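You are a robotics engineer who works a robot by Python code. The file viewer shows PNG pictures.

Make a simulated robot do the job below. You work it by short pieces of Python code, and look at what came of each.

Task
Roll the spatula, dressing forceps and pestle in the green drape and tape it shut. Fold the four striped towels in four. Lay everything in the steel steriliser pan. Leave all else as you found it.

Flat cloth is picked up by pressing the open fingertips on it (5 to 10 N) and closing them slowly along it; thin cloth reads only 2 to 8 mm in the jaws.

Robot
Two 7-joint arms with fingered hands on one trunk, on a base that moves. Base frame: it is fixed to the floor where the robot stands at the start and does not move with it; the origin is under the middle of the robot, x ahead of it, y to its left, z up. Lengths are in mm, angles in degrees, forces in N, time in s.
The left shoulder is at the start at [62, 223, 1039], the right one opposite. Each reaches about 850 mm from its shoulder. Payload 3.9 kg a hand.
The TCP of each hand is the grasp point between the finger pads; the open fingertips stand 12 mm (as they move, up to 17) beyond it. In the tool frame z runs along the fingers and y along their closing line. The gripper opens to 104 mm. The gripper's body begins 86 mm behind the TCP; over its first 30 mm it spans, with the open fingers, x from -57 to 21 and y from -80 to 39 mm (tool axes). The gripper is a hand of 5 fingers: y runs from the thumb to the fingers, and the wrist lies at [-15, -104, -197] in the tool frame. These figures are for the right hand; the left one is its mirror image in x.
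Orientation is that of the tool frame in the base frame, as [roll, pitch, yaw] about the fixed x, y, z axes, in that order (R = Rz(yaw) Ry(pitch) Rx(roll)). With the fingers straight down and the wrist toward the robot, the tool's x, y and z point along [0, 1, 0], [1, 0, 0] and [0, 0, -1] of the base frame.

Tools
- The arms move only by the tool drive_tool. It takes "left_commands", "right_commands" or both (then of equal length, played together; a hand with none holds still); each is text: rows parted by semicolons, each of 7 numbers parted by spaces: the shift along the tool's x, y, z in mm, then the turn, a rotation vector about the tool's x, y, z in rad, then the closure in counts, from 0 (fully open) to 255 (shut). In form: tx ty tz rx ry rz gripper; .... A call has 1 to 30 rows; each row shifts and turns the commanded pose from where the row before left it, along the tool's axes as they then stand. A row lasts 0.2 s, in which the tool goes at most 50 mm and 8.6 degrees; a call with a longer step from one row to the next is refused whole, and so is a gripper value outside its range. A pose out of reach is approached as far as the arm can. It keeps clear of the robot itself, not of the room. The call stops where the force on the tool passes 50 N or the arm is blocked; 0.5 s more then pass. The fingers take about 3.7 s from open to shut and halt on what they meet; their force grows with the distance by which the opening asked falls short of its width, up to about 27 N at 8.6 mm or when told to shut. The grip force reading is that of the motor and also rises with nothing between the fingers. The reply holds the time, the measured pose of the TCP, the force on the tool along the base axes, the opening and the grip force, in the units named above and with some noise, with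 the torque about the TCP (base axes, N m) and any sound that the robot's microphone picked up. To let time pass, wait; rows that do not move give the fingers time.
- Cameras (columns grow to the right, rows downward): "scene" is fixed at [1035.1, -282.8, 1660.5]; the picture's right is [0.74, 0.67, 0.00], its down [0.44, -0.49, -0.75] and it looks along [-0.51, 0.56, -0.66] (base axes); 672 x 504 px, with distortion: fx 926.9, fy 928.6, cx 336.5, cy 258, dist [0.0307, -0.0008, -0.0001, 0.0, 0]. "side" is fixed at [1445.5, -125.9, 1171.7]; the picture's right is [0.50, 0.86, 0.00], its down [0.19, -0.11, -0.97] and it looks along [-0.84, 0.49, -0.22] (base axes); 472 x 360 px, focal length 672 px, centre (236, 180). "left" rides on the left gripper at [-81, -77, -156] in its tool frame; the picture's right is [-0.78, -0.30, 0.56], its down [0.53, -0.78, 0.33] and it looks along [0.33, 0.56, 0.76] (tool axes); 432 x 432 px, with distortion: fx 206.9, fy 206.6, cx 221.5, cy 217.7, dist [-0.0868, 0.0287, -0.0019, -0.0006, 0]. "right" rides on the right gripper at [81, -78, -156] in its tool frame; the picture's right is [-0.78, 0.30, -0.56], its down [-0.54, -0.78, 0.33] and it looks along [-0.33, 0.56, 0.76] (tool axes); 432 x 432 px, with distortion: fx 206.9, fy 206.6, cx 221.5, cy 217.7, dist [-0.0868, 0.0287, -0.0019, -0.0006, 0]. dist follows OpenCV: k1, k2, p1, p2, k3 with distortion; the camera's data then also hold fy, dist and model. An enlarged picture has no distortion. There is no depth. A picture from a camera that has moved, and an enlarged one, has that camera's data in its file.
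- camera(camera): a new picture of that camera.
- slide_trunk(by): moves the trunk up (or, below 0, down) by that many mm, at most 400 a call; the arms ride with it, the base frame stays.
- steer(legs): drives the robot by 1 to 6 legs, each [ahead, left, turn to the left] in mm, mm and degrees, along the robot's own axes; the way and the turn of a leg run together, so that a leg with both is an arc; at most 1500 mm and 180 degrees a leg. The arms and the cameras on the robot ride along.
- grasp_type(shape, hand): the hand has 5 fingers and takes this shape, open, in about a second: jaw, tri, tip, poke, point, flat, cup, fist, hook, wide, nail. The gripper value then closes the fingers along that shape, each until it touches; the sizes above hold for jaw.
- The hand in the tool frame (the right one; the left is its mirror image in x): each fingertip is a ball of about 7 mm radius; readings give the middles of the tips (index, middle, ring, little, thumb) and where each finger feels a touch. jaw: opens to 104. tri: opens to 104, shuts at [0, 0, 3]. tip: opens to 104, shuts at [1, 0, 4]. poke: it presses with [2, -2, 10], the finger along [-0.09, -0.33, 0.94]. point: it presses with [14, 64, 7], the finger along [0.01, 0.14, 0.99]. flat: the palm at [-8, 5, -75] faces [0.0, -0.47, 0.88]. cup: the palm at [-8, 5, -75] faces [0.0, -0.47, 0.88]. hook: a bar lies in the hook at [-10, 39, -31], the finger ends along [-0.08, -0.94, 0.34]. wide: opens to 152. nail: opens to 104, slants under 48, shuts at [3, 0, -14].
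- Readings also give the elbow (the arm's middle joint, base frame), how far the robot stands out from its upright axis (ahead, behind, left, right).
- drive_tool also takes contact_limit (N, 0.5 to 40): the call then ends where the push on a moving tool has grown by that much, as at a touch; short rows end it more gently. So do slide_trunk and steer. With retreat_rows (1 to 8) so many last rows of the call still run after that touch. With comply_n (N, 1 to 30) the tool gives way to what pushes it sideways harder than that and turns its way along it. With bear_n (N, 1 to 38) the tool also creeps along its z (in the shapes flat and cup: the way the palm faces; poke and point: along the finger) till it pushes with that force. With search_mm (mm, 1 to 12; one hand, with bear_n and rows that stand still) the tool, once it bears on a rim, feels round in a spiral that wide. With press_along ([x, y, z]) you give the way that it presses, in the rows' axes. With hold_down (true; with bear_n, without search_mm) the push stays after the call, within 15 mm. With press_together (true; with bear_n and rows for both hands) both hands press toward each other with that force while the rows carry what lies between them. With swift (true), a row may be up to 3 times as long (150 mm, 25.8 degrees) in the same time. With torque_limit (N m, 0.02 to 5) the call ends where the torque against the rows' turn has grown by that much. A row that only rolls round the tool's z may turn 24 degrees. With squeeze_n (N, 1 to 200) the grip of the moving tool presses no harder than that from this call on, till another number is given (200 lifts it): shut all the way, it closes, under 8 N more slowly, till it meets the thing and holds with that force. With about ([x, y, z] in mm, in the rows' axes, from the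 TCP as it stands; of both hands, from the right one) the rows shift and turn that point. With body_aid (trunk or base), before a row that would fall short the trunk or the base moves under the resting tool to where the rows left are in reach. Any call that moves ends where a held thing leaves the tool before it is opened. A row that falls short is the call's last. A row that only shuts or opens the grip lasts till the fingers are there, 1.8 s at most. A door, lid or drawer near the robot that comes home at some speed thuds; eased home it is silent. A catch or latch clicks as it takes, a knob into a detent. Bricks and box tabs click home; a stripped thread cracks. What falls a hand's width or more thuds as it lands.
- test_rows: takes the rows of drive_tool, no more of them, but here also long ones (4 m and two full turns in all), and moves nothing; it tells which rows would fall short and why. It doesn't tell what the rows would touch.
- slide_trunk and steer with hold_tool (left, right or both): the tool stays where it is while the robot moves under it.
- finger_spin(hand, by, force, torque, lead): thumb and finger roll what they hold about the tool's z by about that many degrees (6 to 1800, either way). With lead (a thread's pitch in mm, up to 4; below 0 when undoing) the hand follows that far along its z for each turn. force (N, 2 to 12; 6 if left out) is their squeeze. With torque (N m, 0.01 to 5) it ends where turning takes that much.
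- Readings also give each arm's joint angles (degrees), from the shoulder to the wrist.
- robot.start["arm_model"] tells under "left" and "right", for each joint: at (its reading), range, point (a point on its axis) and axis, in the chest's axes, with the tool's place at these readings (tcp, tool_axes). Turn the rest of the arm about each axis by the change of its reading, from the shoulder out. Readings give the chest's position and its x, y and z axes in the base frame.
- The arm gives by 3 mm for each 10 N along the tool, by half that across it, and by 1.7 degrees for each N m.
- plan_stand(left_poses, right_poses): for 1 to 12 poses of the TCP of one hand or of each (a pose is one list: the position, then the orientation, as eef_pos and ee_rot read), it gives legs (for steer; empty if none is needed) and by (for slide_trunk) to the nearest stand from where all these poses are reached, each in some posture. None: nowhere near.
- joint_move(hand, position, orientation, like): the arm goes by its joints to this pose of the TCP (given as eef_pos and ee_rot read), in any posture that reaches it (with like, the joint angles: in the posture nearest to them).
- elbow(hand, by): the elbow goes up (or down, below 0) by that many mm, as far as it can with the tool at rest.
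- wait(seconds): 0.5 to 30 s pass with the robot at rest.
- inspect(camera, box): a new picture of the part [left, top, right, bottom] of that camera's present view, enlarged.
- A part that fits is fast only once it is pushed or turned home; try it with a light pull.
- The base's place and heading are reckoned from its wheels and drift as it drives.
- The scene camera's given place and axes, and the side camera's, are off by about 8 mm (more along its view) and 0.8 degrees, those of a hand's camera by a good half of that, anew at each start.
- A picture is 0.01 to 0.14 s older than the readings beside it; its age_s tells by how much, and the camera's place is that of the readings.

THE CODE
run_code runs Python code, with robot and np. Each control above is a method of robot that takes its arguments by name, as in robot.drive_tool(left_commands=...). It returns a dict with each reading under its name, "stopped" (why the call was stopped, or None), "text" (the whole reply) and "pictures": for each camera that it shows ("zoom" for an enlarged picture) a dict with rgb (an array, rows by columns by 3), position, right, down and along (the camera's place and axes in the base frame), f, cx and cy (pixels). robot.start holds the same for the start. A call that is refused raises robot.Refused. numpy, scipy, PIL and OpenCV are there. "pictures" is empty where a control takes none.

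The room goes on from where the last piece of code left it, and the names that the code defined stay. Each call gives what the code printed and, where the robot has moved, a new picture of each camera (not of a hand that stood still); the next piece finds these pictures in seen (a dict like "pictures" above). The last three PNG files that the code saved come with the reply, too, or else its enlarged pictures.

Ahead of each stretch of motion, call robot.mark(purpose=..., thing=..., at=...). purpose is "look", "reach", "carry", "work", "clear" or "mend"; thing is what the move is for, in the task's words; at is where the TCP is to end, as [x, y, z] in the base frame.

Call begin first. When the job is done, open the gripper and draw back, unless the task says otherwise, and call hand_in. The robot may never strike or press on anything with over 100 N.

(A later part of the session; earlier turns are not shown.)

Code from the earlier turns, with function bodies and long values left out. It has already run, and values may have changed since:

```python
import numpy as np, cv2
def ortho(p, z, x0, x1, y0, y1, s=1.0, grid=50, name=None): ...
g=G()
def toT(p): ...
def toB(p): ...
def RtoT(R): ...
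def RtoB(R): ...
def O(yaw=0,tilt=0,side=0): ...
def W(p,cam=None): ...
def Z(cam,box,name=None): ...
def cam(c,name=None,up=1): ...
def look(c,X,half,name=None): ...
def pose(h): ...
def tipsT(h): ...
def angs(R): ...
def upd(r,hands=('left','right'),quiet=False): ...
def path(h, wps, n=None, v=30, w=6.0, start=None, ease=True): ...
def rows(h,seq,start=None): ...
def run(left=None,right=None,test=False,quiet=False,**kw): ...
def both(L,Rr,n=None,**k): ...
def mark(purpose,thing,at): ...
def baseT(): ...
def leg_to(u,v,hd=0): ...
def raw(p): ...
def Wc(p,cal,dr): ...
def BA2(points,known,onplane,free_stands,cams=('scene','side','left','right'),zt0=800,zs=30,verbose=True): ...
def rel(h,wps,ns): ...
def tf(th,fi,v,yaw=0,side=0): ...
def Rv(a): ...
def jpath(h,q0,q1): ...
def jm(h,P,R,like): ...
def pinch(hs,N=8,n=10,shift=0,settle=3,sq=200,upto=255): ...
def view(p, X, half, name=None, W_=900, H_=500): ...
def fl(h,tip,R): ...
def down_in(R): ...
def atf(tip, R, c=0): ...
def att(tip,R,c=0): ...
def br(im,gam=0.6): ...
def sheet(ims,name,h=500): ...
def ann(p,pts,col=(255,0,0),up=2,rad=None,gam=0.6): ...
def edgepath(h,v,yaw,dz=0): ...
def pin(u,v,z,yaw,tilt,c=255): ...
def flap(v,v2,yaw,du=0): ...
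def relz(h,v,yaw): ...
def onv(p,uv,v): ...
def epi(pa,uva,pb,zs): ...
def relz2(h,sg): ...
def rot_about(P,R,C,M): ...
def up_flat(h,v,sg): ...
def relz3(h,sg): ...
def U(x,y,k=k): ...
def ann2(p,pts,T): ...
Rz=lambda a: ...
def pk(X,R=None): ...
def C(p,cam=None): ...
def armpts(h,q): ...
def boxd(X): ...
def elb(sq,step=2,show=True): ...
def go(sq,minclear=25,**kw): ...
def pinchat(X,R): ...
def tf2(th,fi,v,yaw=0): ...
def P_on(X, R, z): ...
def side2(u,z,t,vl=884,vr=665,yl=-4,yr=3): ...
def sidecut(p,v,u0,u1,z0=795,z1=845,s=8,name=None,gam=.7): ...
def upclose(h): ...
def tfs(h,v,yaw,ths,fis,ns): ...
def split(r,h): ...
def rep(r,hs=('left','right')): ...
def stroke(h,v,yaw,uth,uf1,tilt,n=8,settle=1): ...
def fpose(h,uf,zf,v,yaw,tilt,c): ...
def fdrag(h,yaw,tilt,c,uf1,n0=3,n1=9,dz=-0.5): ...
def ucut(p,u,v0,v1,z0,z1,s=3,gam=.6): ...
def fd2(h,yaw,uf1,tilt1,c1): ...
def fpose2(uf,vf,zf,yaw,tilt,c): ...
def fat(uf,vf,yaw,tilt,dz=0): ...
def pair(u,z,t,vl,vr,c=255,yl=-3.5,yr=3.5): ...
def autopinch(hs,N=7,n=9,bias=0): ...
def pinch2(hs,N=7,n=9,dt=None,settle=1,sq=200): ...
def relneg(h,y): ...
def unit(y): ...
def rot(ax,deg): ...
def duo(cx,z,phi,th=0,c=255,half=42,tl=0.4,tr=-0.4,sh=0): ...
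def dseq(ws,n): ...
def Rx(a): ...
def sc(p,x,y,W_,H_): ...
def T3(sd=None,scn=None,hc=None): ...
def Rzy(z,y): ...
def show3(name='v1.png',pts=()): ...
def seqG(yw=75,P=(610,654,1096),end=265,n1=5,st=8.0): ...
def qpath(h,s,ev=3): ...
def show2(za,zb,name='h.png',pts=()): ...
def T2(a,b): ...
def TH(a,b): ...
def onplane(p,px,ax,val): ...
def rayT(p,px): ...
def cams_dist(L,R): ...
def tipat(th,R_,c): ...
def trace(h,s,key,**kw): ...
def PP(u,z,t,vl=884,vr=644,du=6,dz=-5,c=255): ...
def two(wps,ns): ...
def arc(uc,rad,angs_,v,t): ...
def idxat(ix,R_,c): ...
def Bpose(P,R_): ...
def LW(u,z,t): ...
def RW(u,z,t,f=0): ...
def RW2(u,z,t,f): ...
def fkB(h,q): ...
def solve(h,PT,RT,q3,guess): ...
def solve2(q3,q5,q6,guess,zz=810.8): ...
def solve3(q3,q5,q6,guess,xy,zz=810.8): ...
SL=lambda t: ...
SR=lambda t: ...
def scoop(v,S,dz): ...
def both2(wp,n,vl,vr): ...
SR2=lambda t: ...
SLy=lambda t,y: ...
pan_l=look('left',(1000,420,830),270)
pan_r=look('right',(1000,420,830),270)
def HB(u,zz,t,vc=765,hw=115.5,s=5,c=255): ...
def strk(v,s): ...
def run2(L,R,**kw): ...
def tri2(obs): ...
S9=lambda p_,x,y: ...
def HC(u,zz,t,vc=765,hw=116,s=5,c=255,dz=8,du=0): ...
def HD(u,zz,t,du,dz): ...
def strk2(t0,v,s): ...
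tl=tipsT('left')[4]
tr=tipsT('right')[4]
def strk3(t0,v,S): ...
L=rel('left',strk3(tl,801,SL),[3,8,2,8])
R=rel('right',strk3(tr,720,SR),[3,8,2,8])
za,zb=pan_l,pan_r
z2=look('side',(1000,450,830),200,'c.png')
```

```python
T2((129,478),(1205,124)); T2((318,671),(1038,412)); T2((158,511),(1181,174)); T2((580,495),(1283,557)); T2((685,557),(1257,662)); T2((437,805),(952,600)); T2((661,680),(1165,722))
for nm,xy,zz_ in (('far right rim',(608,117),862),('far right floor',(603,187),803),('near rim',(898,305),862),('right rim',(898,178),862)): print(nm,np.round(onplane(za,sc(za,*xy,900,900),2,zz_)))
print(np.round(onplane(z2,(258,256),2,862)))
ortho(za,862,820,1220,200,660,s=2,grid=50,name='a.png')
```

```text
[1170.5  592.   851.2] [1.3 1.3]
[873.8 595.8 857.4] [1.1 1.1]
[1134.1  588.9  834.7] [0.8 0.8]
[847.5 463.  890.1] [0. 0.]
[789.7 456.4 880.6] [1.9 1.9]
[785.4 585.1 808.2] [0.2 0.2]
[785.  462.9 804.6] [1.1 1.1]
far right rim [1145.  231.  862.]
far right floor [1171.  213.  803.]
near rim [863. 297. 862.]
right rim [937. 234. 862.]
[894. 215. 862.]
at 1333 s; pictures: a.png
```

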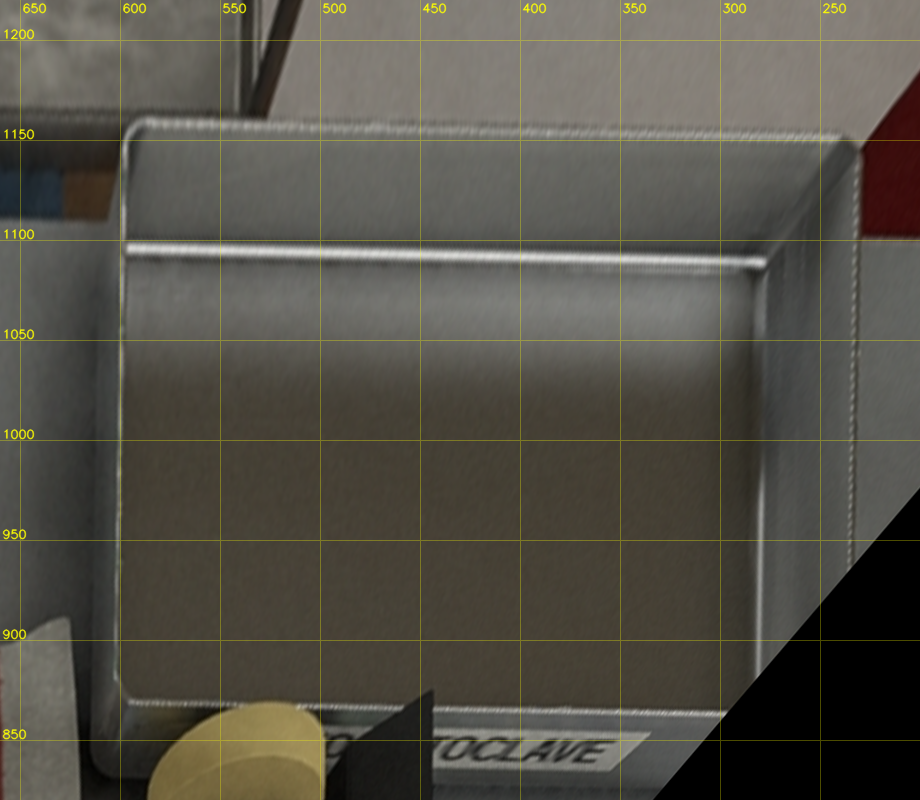

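```python
S8=lambda t:O(0,t,8)
L=rel('left',[[((695,795,900),O(0,5,-28),140),((670,765,865),O(0,0,-18),120),((666,760,829),O(0,0,-15),120)]],[13])
R=rel('right',[[((630,640,920),O(0,22,24),130),((500,590,900),O(0,45,14),110),((425,590,850),S8(60),105)]],[13])
print(cams_dist(L,R))
mark('reach','beige/blue striped towel',(666,760,814))
r=go({'left':L,'right':R},minclear=15)
if r:
    r=run(left=rel('left',[((666,759,818),O(0,0,-15),120)]*2,[2,3]),bear_n=5); rep(r,('left',))
    zz=pose('left')[0][2]
    L=rel('left',[[((605,728,zz),O(0,0,-15),120),((538,672,zz),O(0,0,-15),120)]],[14]); print(cams_dist(L,[(*pose('right'),105)]*14))
    mark('carry','beige/blue striped towel',(538,672,zz))
    r=go({'left':L},minclear=15,bear_n=5); rep(r,('left',))
z1=look('scene',(520,670,810),130,'b.png'); ortho(z1,808,420,640,570,790,s=3,grid=50,name='a.png'); zb=look('right',(460,670,805),90,'c.png')
```

```text
119.0
left arm clearance 142 at row 12 [ 430. 1098. 1001.] | end elbow [ 430. 1098. 1001.] q [ 62.  26. -74.  99.  32. -69.  77.] ikerr 0.0
right arm clearance 142 at row 0 [395. 351. 990.] | end elbow [120. 272. 948.] q [-13.  53. -64. 131. -98. -70. 112.] ikerr 2.7
t 1336.4 stopped: None
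  left [665.7 759.5 828.9] ang [ -0.    0.2 -15.2] F [0.3 0.1 0.6] open 54.3 ff 0.2 q [81, 27, -100, 99, 38, -58, 95]
  right [425.  589.2 849.4] ang [ 0.1 60.2  7.9] F [1.1 1.7 0.8] open 60.9 ff 0.0 q [26, 55, -109, 130, -88, -94, 111]
   left joints allow a turn about the tool's z of [160.0, -150.0]
   right joints allow a turn about the tool's z of [30.0, -90.0]
   stops so far 1
t 1337.9 stopped: None
  left [666.2 758.  815.8] ang [  0.    0.1 -14.9] F [-0.   1.1  5.6] open 56.4 ff 0.0 q [80, 26, -100, 97, 37, -57, 95]
   left_mean force [-0.04, 0.89, 4.06]
   right_mean force [0.82, 1.85, 1.06]
   left joints allow a turn about the tool's z of [150.0, -140.0]
   stops so far 1
left [[701.3, 756.8, 811.4], [662.2, 778.0, 858.7], [659.3, 796.5, 862.7], [631.8, 756.9, 812.0]] Nt,Nf [1.4 2.6] [0.01, 0.01, -0.02] [-0.2, 1.1, 5.6] c 120
197.0
left arm clearance 113 at row 13 [ 430. 1039.  971.] | end elbow [ 430. 1039.  971.] q [ 58.  16. -84. 112.  19. -86.  96.] ikerr 0.0
t 1341.3 stopped: None
  left [537.9 672.8 816.5] ang [ -0.   -0.1 -14.8] F [0.6 0.1 1.2] open 36.4 ff 0.1 q [73, 15, -99, 112, 27, -80, 111]
   left joints allow a turn about the tool's z of [230.0, -90.0]
   stops so far 1
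left [[563.0, 672.1, 812.5], [533.4, 693.6, 861.2], [531.1, 711.5, 864.6], [511.9, 671.2, 814.6]] Nt,Nf [ 3.8 -2.6] [0.01, 0.13, -0.03] [0.6, 0.2, 1.2] c 120
at 1342 s; pictures: scene, right, left, side, b.png, a.png, c.png
```

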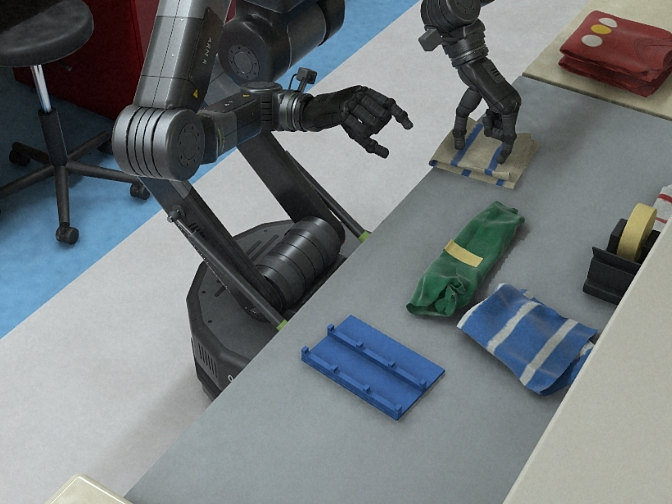

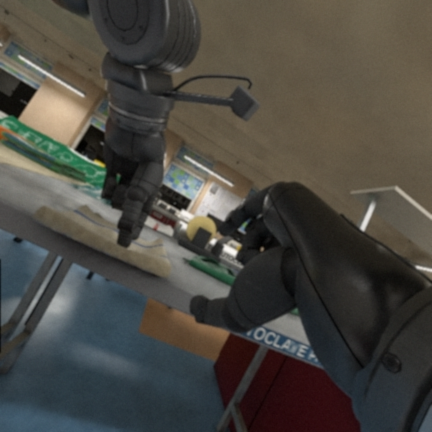

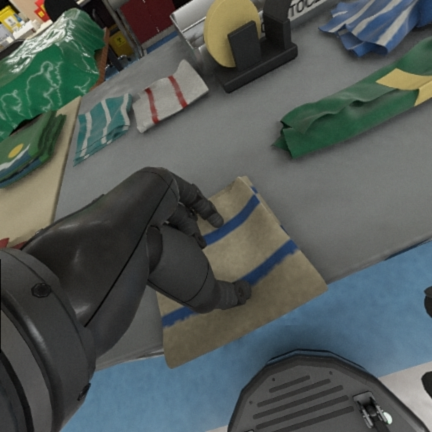

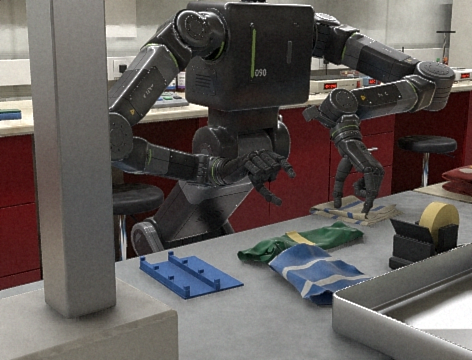

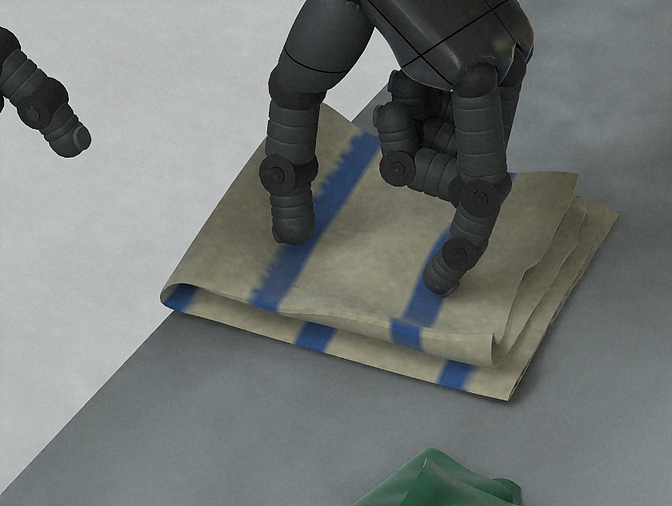

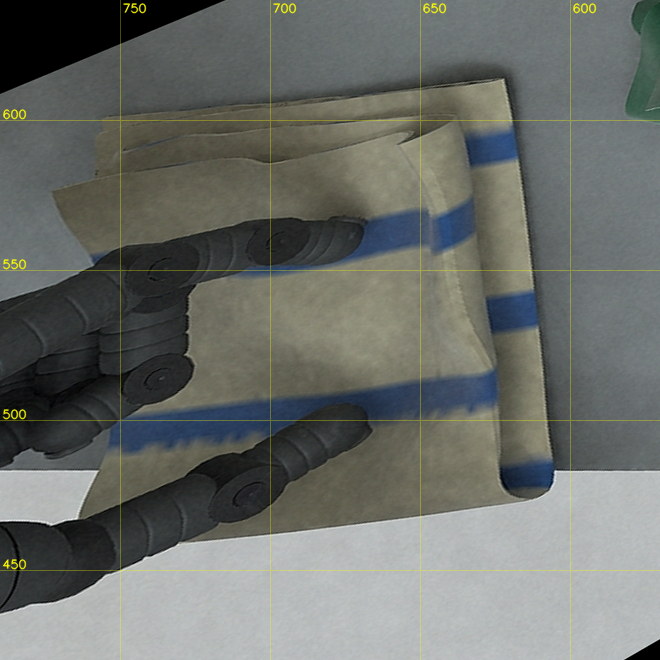

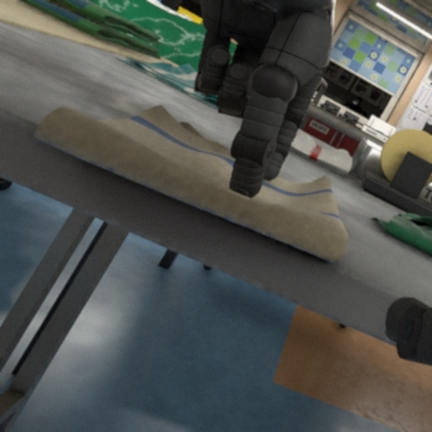

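```python
print(pose('left'),pose('right'),baseT())
print(tipsT('left'),tipsT('right'))
ps=cam('scene')
ortho(ps,810,400,850,230,950,s=1.3,grid=50,name='o1.png')
import inspect as _i
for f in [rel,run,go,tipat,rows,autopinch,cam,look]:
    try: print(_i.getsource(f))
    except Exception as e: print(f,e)
```

```text
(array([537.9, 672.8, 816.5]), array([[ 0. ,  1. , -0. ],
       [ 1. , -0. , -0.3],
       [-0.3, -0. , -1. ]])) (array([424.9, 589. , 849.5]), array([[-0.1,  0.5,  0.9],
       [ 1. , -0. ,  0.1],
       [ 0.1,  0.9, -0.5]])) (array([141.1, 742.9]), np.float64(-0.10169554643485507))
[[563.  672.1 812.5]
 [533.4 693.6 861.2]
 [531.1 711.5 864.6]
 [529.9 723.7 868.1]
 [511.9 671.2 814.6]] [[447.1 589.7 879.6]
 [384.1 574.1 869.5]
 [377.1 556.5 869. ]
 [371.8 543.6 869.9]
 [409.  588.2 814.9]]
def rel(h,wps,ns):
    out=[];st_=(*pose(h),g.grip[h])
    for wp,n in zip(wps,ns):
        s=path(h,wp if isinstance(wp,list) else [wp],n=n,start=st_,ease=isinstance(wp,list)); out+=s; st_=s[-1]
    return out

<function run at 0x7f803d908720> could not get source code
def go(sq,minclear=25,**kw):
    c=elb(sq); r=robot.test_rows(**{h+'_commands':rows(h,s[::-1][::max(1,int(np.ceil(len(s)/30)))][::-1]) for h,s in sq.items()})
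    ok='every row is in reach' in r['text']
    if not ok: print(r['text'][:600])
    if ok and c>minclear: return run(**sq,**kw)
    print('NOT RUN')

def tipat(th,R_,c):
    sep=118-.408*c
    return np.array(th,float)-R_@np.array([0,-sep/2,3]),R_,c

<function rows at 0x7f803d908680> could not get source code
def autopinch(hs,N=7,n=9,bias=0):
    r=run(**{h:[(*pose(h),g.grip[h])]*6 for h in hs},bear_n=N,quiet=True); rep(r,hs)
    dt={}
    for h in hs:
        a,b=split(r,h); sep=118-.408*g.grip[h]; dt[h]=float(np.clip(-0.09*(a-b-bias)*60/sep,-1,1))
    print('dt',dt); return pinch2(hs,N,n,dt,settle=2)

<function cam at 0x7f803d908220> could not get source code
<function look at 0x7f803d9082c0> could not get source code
at 1342 s; pictures: o1.png
```

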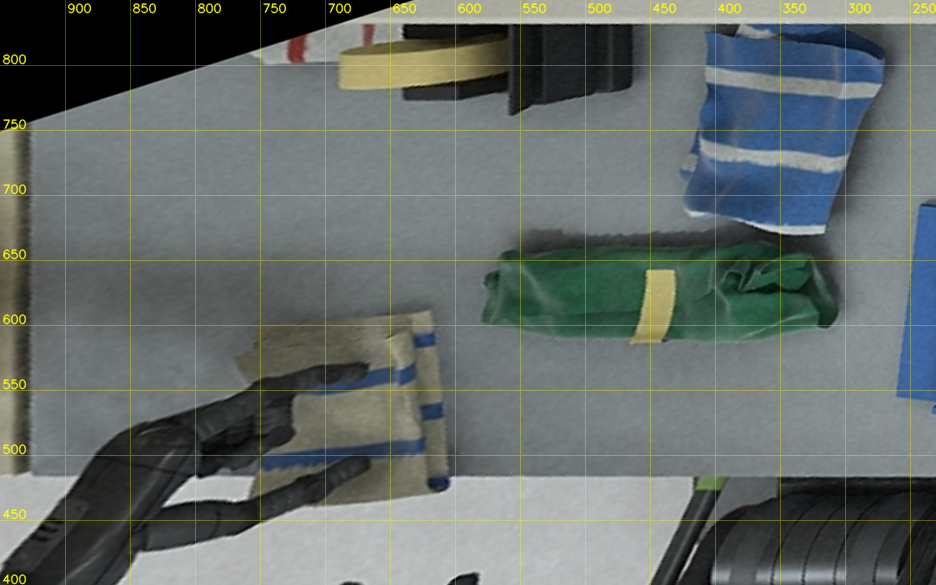

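```python
import PIL.Image as Im
a=cam('scene');b=cam('side');l=cam('left');r_=cam('right')
Im.fromarray(a['rgb']).save('a.png')
Im.fromarray(b['rgb']).resize((944,720)).save('b.png')
Im.fromarray(np.hstack([l['rgb'],r_['rgb']])).resize((1296,648)).save('c.png')
print(g.st if not isinstance(g.st,dict) else list(g.st.keys()))
```

```text
['stopped', 'text', 't', 'left_eef_pos', 'left_ee_rot', 'left_wrist_force', 'left_moment', 'left_opening', 'left_finger_force', 'left_shape', 'left_fingertips', 'left_joint angles', 'left_elbow', 'right_eef_pos', 'right_ee_rot', 'right_wrist_force', 'right_moment', 'right_opening', 'right_finger_force', 'right_shape', 'right_fingertips', 'right_joint angles', 'right_elbow', 'trunk travel left (down, up)', 'robot x, y, heading', 'stands out', 'chest position', 'chest axes', 'pictures', 'arm_model', "right joints allow a turn about the tool's z of", 'right_touch', 'stopped in row 4 (right hand)', "left joints allow a turn about the tool's z of", 'left_mean force', 'left_touch', 'right_mean force', 'stopped in row 15 (right hand)', 'stopped in row 10 (right hand)', 'stopped in row 8 (right hand)', 'stopped in row 9 (left hand)', 'left hand out of reach, approached as far as the arm can', 'right hand out of reach, approached as far as the arm can', 'the right forearm leant on something, up to 33 N', 'stops so far', 'stopped in row 12 (right hand)', 'the right forearm leant on something, up to 16 N', 'stopped in row 3 (left hand)', 'stopped in row 5 (right hand)', 'stopped in row 1 (left hand)', 'stopped in row 23 (right hand)', 'stopped in row 16 (left hand)', 'left_still pressing with', 'stopped in row 6 (right hand)']
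at 1342 s; pictures: a.png, b.png, c.png
```

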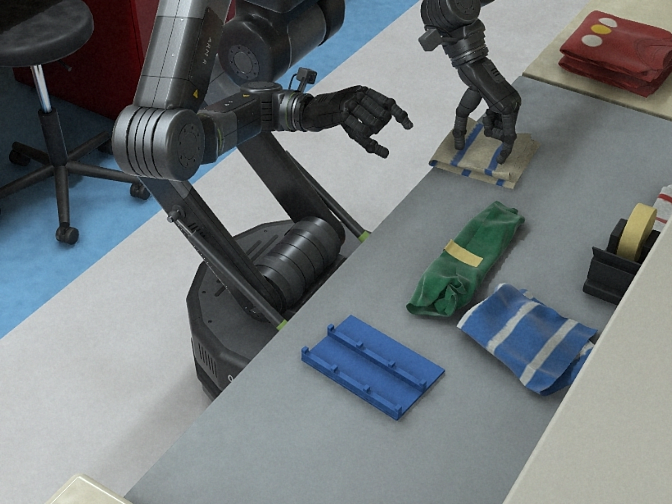

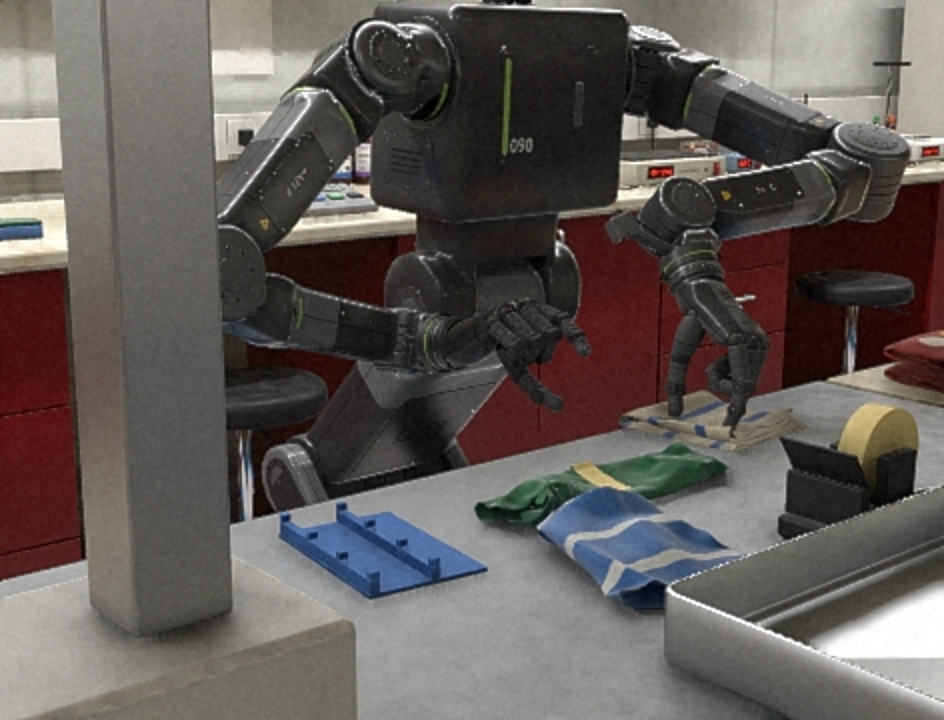

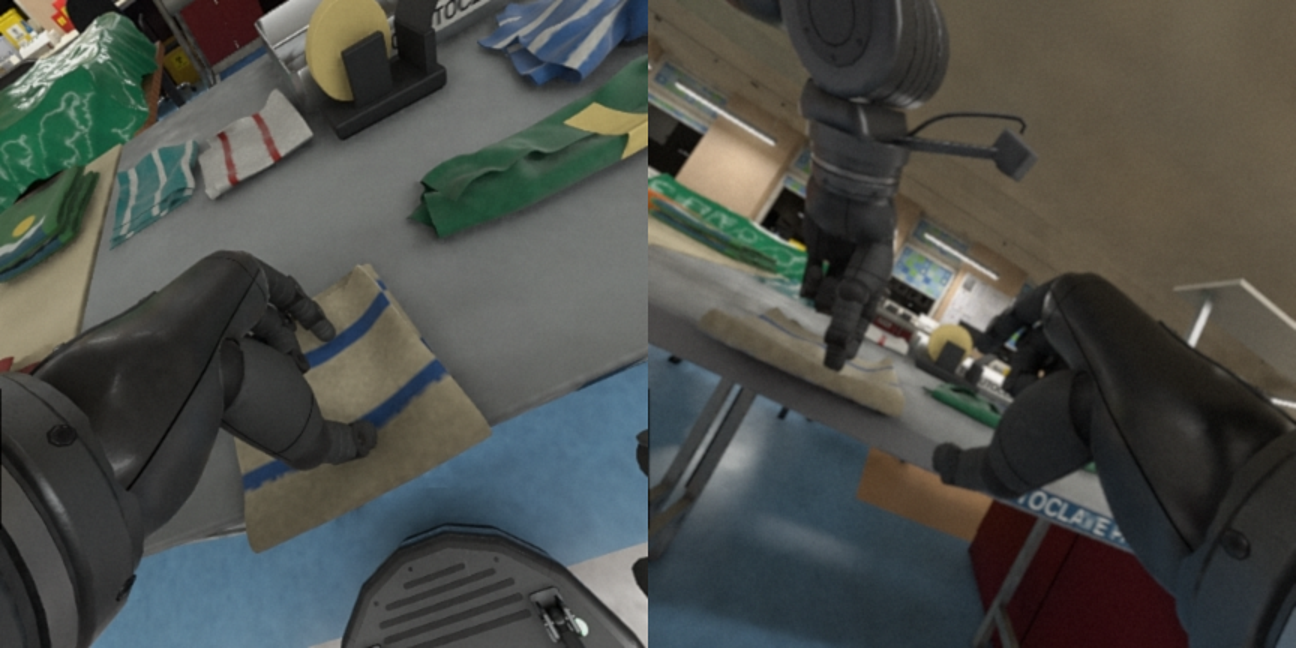

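```python
mark('carry','beige towel',(523,673,816))
s=rel('left',[((523,673,815.5),O(-5,0,-15),120)],[5])
r=run(left=s,bear_n=4,quiet=True); rep(r,('left',))
print(tipsT('left')[[0,4]])
ps=cam('scene')
ortho(ps,810,400,700,550,850,s=3,grid=25,name='o1.png')
```

```text
left [[557.8, 668.1, 810.8], [521.2, 693.8, 857.5], [519.0, 710.7, 861.9], [488.1, 673.6, 812.5]] Nt,Nf [3.5 1. ] [0.06, 0.11, 0.01] [0.9, 0.0, 4.5] c 120
[[557.8 668.1 810.8]
 [488.1 673.6 812.5]]
at 1343 s; pictures: scene, left, side, o1.png
```

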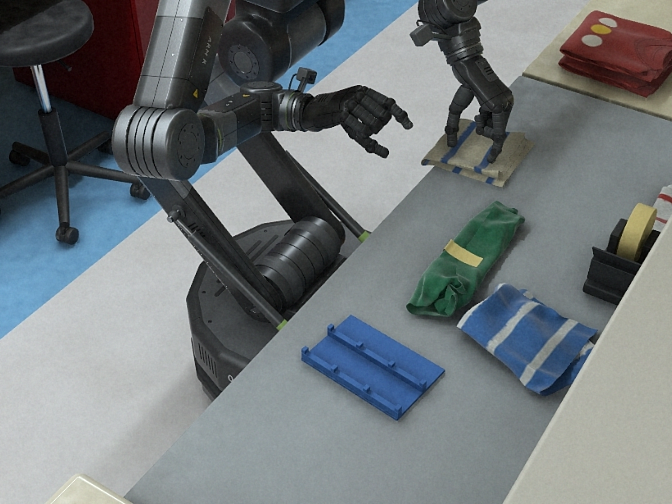

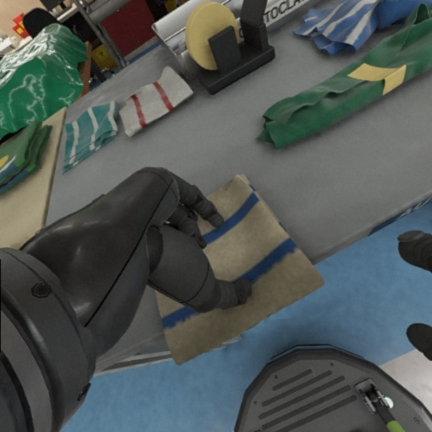

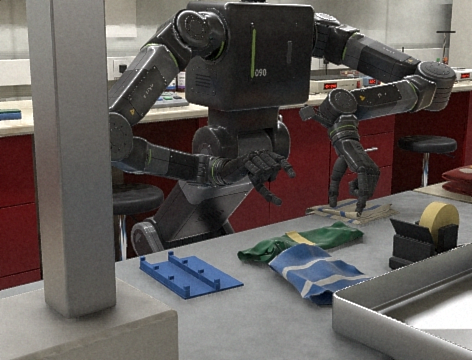

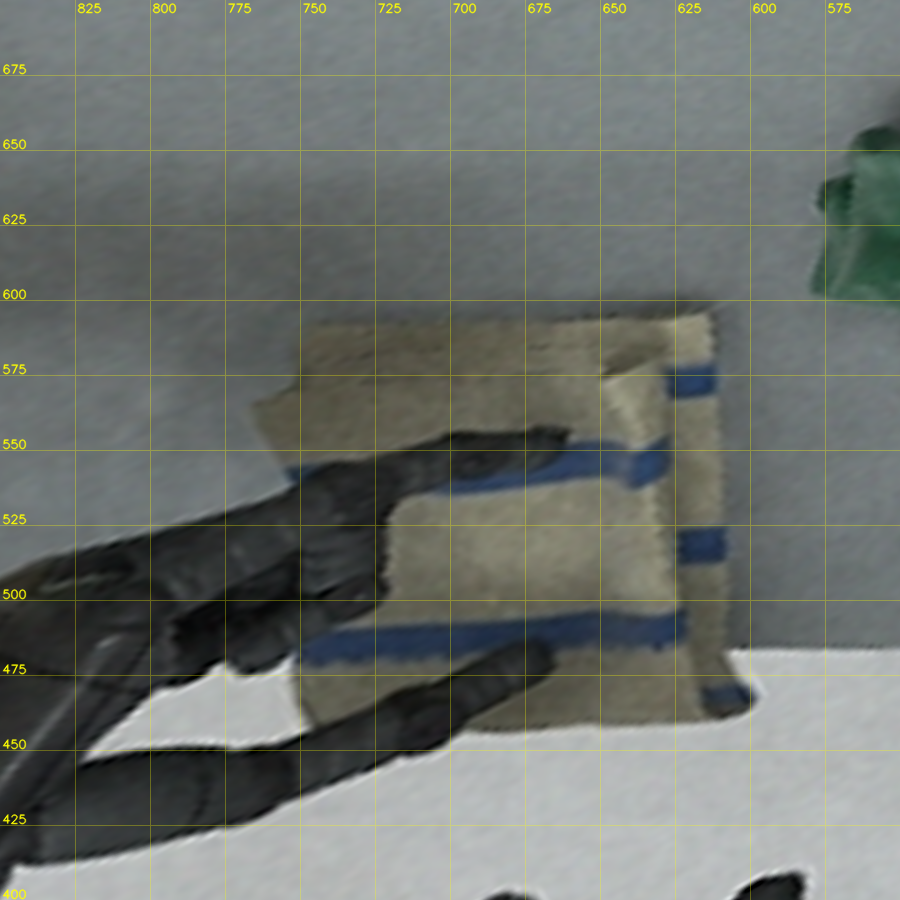

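```python
za=look('scene',(540,660,812),55,'a.png')
zb=look('left',(560,650,812),55,'b.png')
zc=look('side',(540,660,812),45,'c.png')
```

```text
at 1343 s; pictures: a.png, b.png, c.png
```

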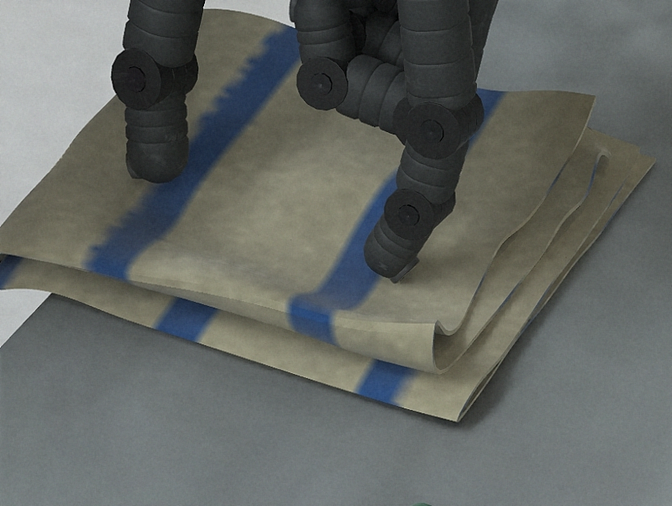

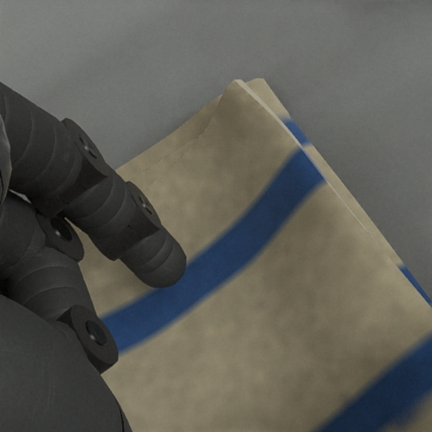

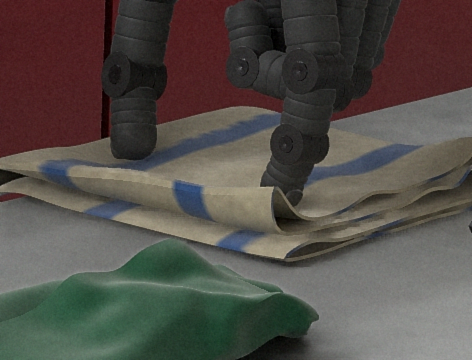

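```python
mark('reach','beige towel',(455,675,805))
L=rel('left',[((523,674,838),O(-5,0,-15),120),[((545,720,885),O(-2,0,-15),120),((640,830,900),O(0,0,-15),120)]],[2,10])
R=rel('right',[(*pose('right'),105),[tipat((412,630,785),S8(68),110),tipat((430,675,774),S8(72),115)]],[3,9])
print(len(L),len(R),cams_dist(L,R))
r=go({'left':L,'right':R},minclear=-30,quiet=True); print(r['stopped']); rep(r,('left','right'))
zb=look('right',(465,675,805),70,'b.png')
za=look('scene',(500,670,812),75,'a.png')
```

```text
12 12 195.0
left arm clearance 122 at row 0 [ 434. 1049.  982.] | end elbow [ 410. 1171. 1068.] q [ 72.  42. -77. 113.  44. -70.  79.] ikerr 0.0
right arm clearance 209 at row 11 [222. 632. 769.] | end elbow [142. 358. 871.] q [  -3.   33.  -72.  108. -112.  -75.  116.] ikerr 0.0
None
left [[675.0, 827.5, 893.1], [636.8, 850.3, 940.0], [633.3, 867.0, 944.4], [604.4, 828.6, 894.9]] Nt,Nf [ 1.7 -0.9] [0.02, 0.08, -0.02] [0.2, 0.1, 0.8] c 120
right [[453.4, 674.8, 841.5], [395.1, 659.8, 819.3], [388.3, 642.2, 817.6], [430.1, 674.7, 773.0]] Nt,Nf [-25.8  27.1] [-0.03, 0.17, -0.3] [1.0, 2.1, 1.3] c 115
at 1347 s; pictures: scene, right, left, side, b.png, a.png
```

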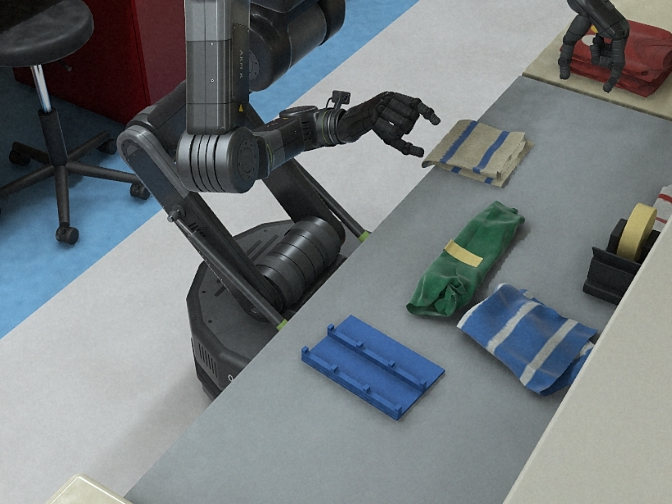

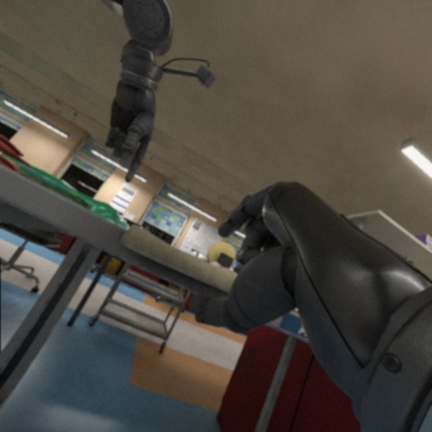

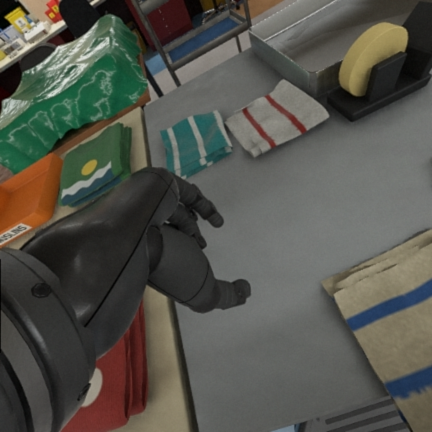

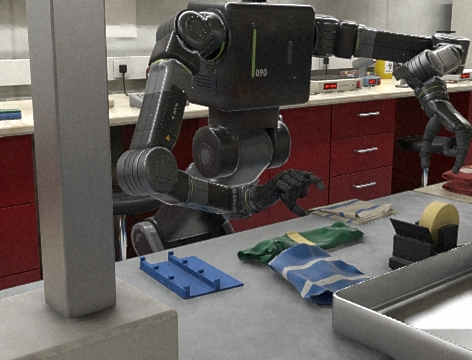

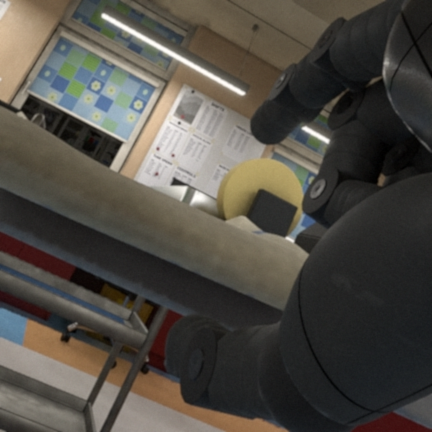

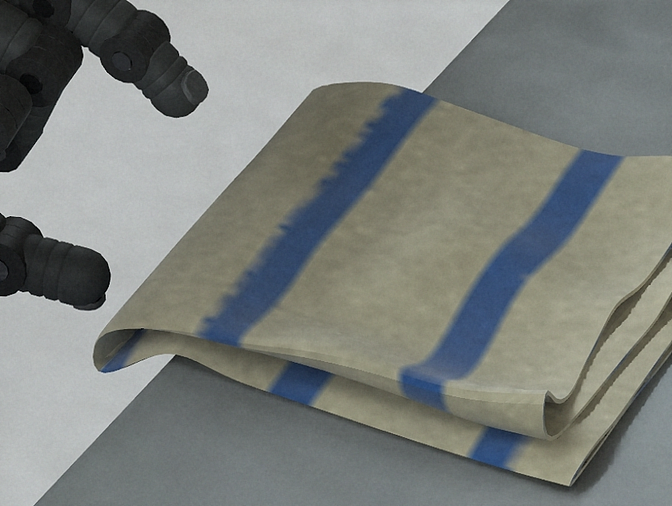

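```python
def scoop(v,tl=(72,68,64,60),S=None,ue=0):
    S=S or S8
    s=rel('right',[[tipat((455+ue,v,774),S(tl[0]),115),tipat((469.5+ue,v,778),S(tl[0]-1),125),tipat((471+ue,v,790),S(tl[1]),160),tipat((471.5+ue,v,800),S(tl[2]),195)]],[9])
    return s
s=scoop(675)
r=run(right=s,quiet=True); print(r['stopped']); rep(r,('right',))
za=look('scene',(480,670,812),55,'a.png')
zb=look('right',(470,675,810),50,'b.png')
```

```text
None
right [[488.1, 675.4, 832.5], [434.8, 660.5, 835.3], [428.0, 643.1, 835.4], [471.4, 675.7, 799.2]] Nt,Nf [-13.4  14.3] [-0.05, 0.14, -0.3] [1.0, 2.2, 0.9] c 195
at 1350 s; pictures: scene, right, side, a.png, b.png
```

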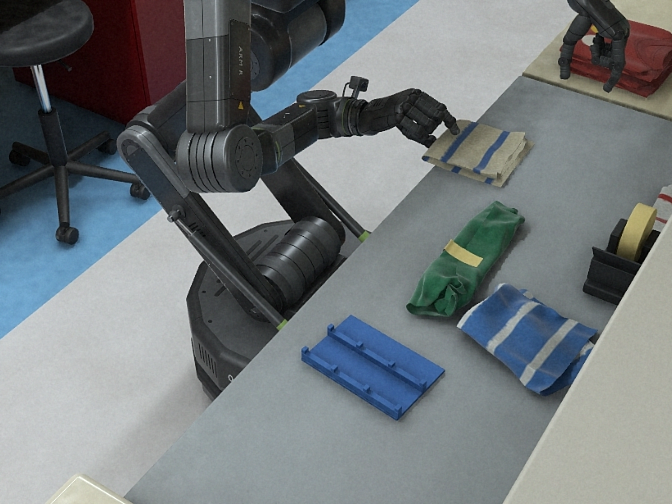

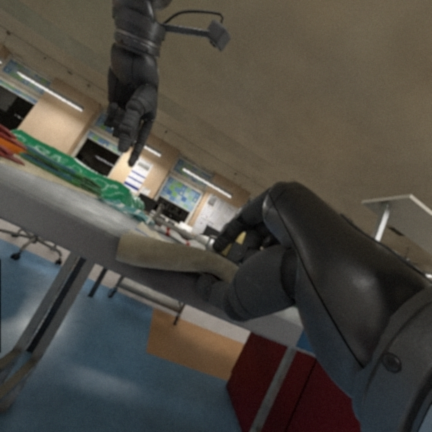

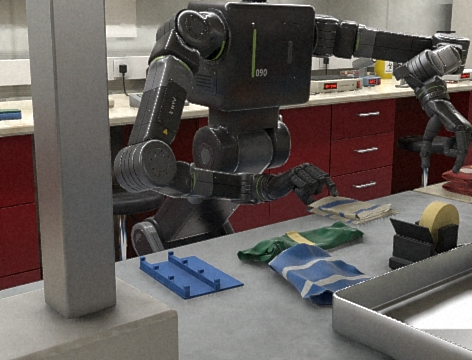

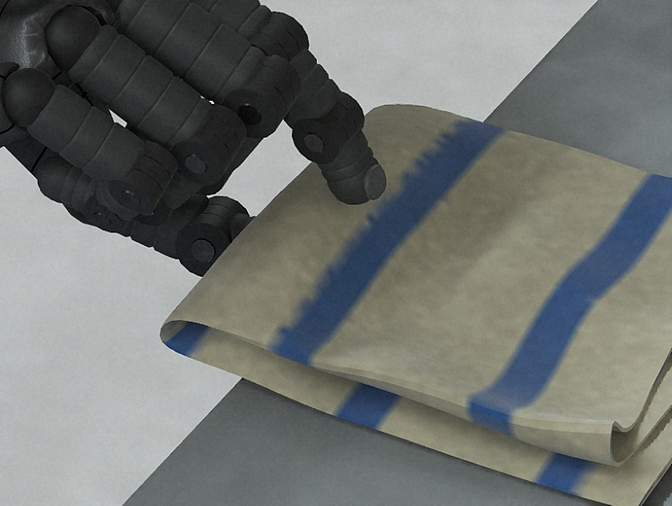

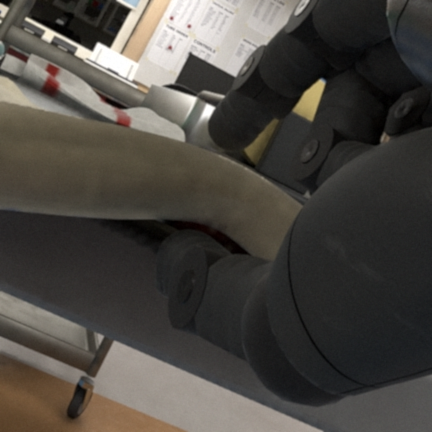

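```python
s=rel('right',[tipat((472.5,675,804),S8(60),235),(*tipat((472.5,675,804),S8(60),240)[:2],255)],[3,1])
s+= [s[-1]]*2
r=run(right=s,squeeze_n=12,quiet=True); print(r['stopped']); rep(r,('right',)); print(g.st['right_opening'],g.st['right_finger_force'],g.st.get('right_touch'))
za=look('scene',(490,670,812),65,'a.png')
zb=look('right',(470,675,810),50,'b.png')
```

```text
None
right [[480.1, 675.2, 819.6], [425.0, 656.9, 839.2], [420.2, 639.9, 838.9], [472.5, 673.3, 806.0]] Nt,Nf [-7.3  8.4] [-0.07, 0.16, -0.3] [0.8, 2.2, 1.1] c 255
8.5 11.7 [None, None, None, None, [-2.3, -58.8, 8.8]]
at 1352 s; pictures: scene, right, side, a.png, b.png
```

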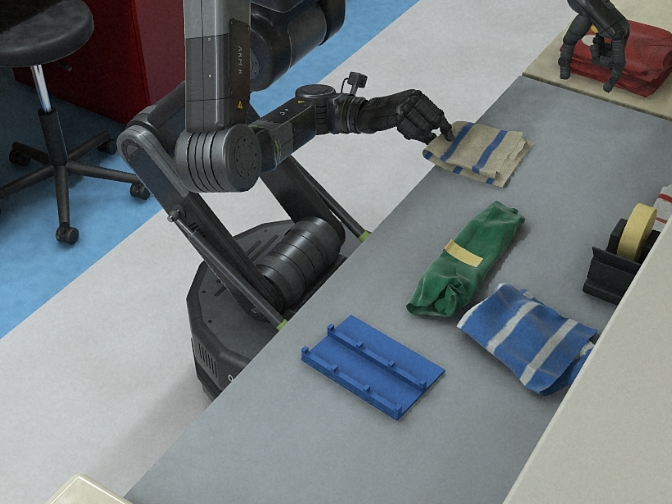

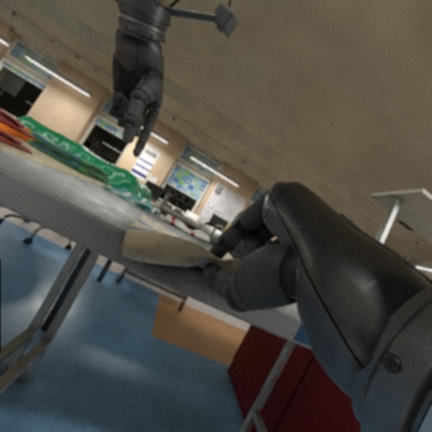

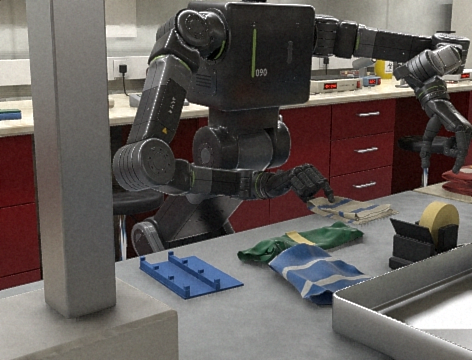

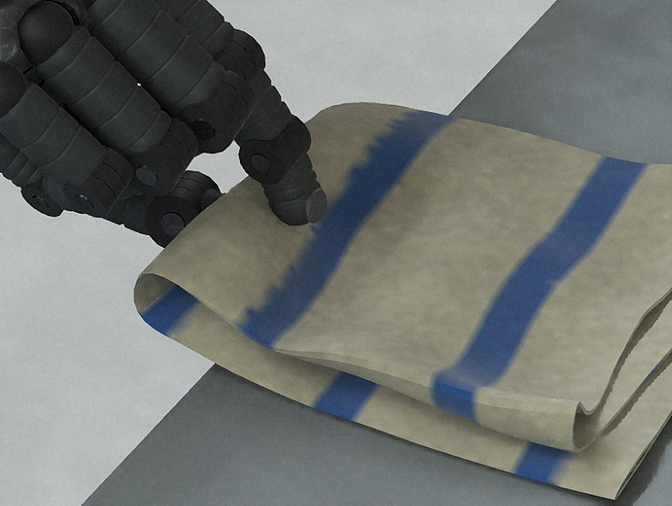

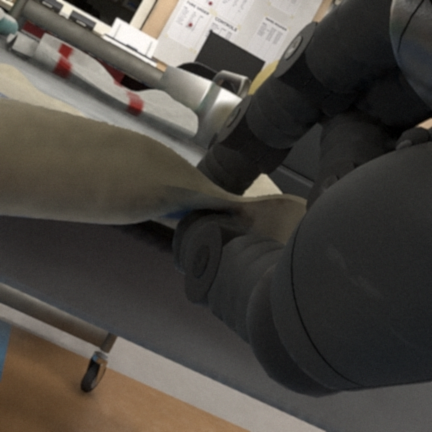

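```python
mark('carry','beige towel',(1030,305,815))
s=rel('right',[[((495,675,850),S8(58),255),((545,672,915),S8(52),255),((600,650,985),S8(46),255),((660,570,1050),S8(42),255),((700,503,1070),S8(42),255)]],[24])
r=go({'right':s},minclear=-30,quiet=True); print(r['stopped']); rep(r,('right',)); print(g.st['right_opening'],g.st['right_finger_force'])
za=look('scene',(700,503,1010),110,'a.png')
zc=look('side',(700,503,1010),110,'c.png')
```

```text
right arm clearance 141 at row 14 [290. 394. 879.] | end elbow [ 303.  245. 1048.] q [ 50.  61. -41. 124.  18. -54.  63.] ikerr 0.0
None
right [[706.1, 504.7, 1074.3], [659.1, 486.9, 1112.0], [654.4, 469.2, 1115.1], [694.6, 502.9, 1063.7]] Nt,Nf [-10.   10.3] [-0.1, 0.11, -0.18] [0.8, 1.3, 0.3] c 255
8.4 11.9
at 1359 s; pictures: scene, right, side, a.png, c.png
```

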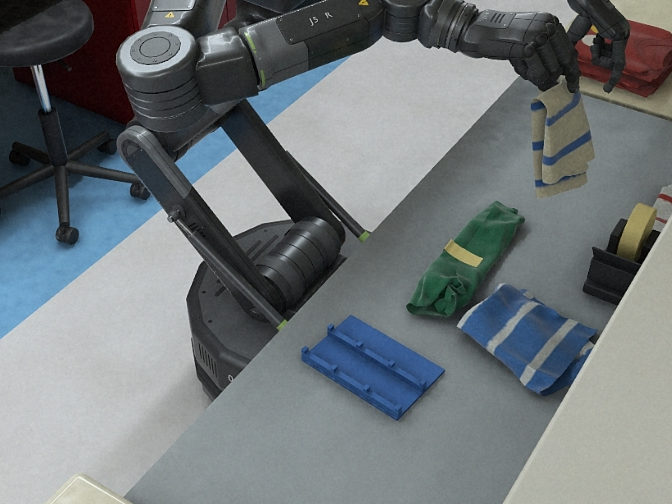

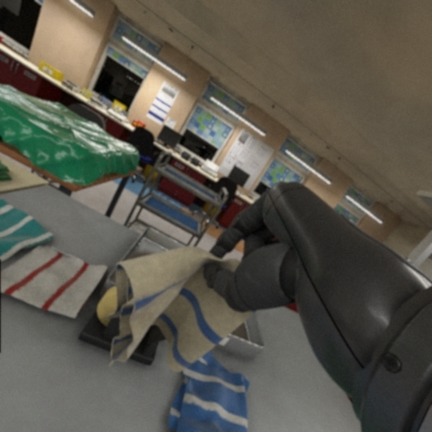

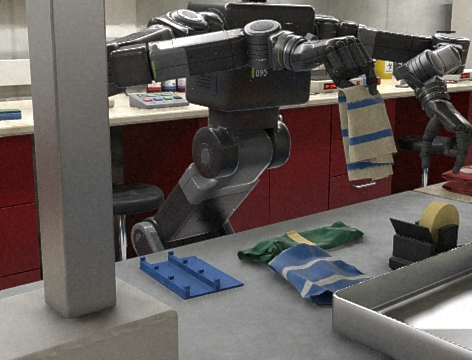

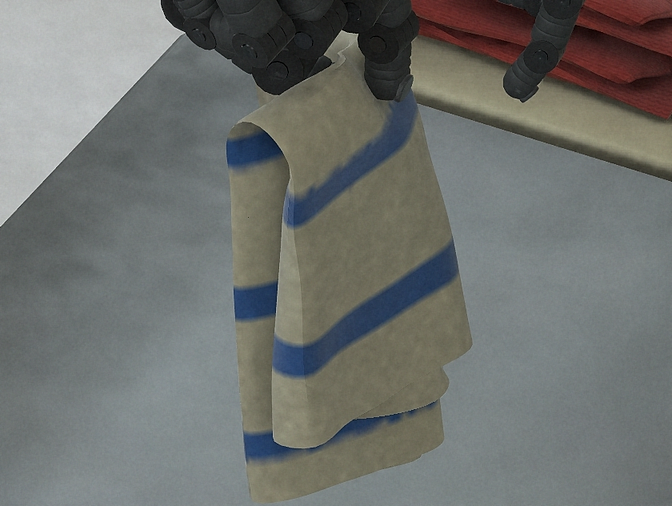

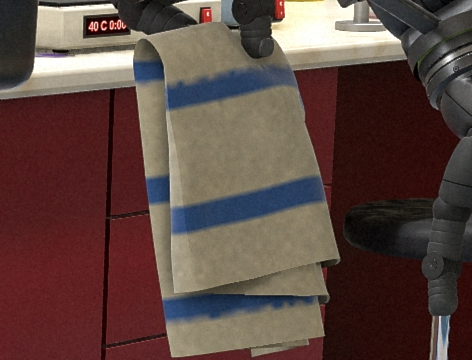

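```python
zb=look('right',(690,510,1000),110,'b.png')
try:
    za=look('left',(690,510,1000),110,'a.png')
except Exception as e: print(e)
zc=look('side',(700,503,1000),130,'c.png')
for z_ in (zb,zc): print(z_['position'],z_['rgb'].shape)
```

```text
[ 536.8  560.3 1141.8] (432, 432, 3)
[1400.  -362.4 1171.9] (360, 472, 3)
at 1359 s; pictures: b.png, a.png, c.png
```

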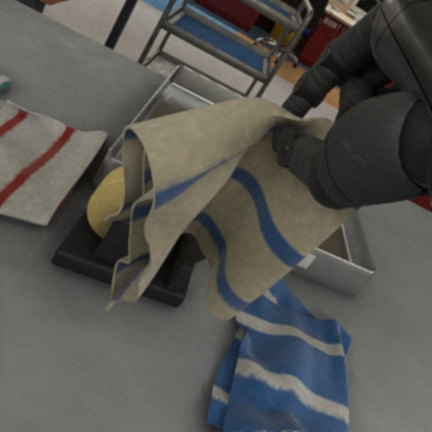

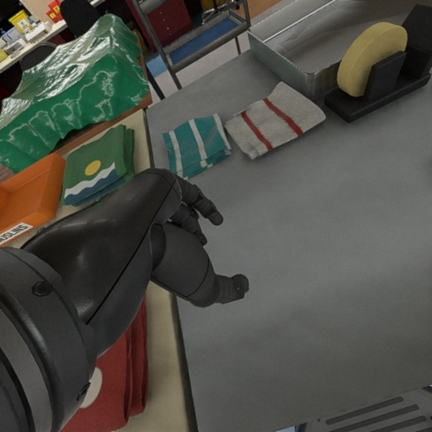

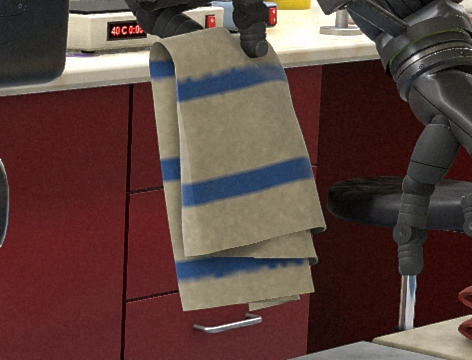

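```python
def ray_(p,x,y):
    d=np.array(p['along'])+np.array(p['right'])*(x-p['cx'])/p['f']+np.array(p['down'])*(y-p['cy'])/p['f']
    return np.array(p['position'],float),d/np.linalg.norm(d)
def tr_(*obs):
    A=np.zeros((3,3));b=np.zeros(3);rs=[ray_(*o) for o in obs]
    for o,d in rs:
        M=np.eye(3)-np.outer(d,d);A+=M;b+=M@o
    X=np.linalg.solve(A,b); return X.round(0),round(max(np.linalg.norm((np.eye(3)-np.outer(d,d))@(X-o)) for o,d in rs),1)
for a_ in [(222,318),(108,308),(188,232),(355,210),(125,133)]:
    print(a_,[ (b_,*tr_((zb,*a_),(zc,*b_))) for b_ in [(183,310),(250,308),(298,298),(313,292),(152,50)] if tr_((zb,*a_),(zc,*b_))[1]<8])
```

```text
(222, 318) [((183, 310), array([694., 471., 930.]), np.float64(0.0)), ((152, 50), array([ 603.,  530., 1061.]), np.float64(7.1))]
(108, 308) [((250, 308), array([687., 537., 920.]), np.float64(0.4)), ((152, 50), array([ 592.,  552., 1060.]), np.float64(0.5))]
(188, 232) [((298, 298), array([739., 510., 938.]), np.float64(2.1)), ((313, 292), array([743., 512., 939.]), np.float64(6.4)), ((152, 50), array([ 609.,  539., 1064.]), np.float64(3.7))]
(355, 210) [((183, 310), array([798., 358., 966.]), np.float64(6.5)), ((152, 50), array([ 654.,  478., 1068.]), np.float64(3.9))]
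(125, 133) []
at 1359 s; pictures: none, as the robot has not moved
```

```python
print(g.st['stands out'])
r=robot.steer(legs=[leg_to(315,590,0)]); upd(r); print(r['stopped'],baseT(),pose('right')[0],pose('left')[0],g.st['right_opening'])
zb=cam('right'); zl=cam('left')
ortho(zl,802,750,1200,200,950,s=1.2,grid=50,name='o1.png')
ortho(zb,802,750,1200,150,750,s=1.4,grid=50,name='o2.png')
```

```text
[570.0, 380.0, 490.0, 590.0]
t 1361.1 stopped: None
  left [812.9 677.6 896.8] ang [ -0.1  -0.4 -15.1] F [ 0.4 -0.1  0.8] open 55.3 ff 0.0 q [84, 42, -91, 113, 46, -64, 86]
  right [ 871.8  352.2 1069.6] ang [ 0.1 42.   7.7] F [0.9 1.3 0.6] open 8.4 ff 12.0 q [67, 67, -62, 124, 16, -52, 75]
   stops so far 1
None (array([315.1, 598.5]), np.float64(-0.0016955464348554217)) [ 871.8  352.2 1069.6] [812.9 677.6 896.8] 8.4
at 1362 s; pictures: scene, right, left, side, o1.png, o2.png
```

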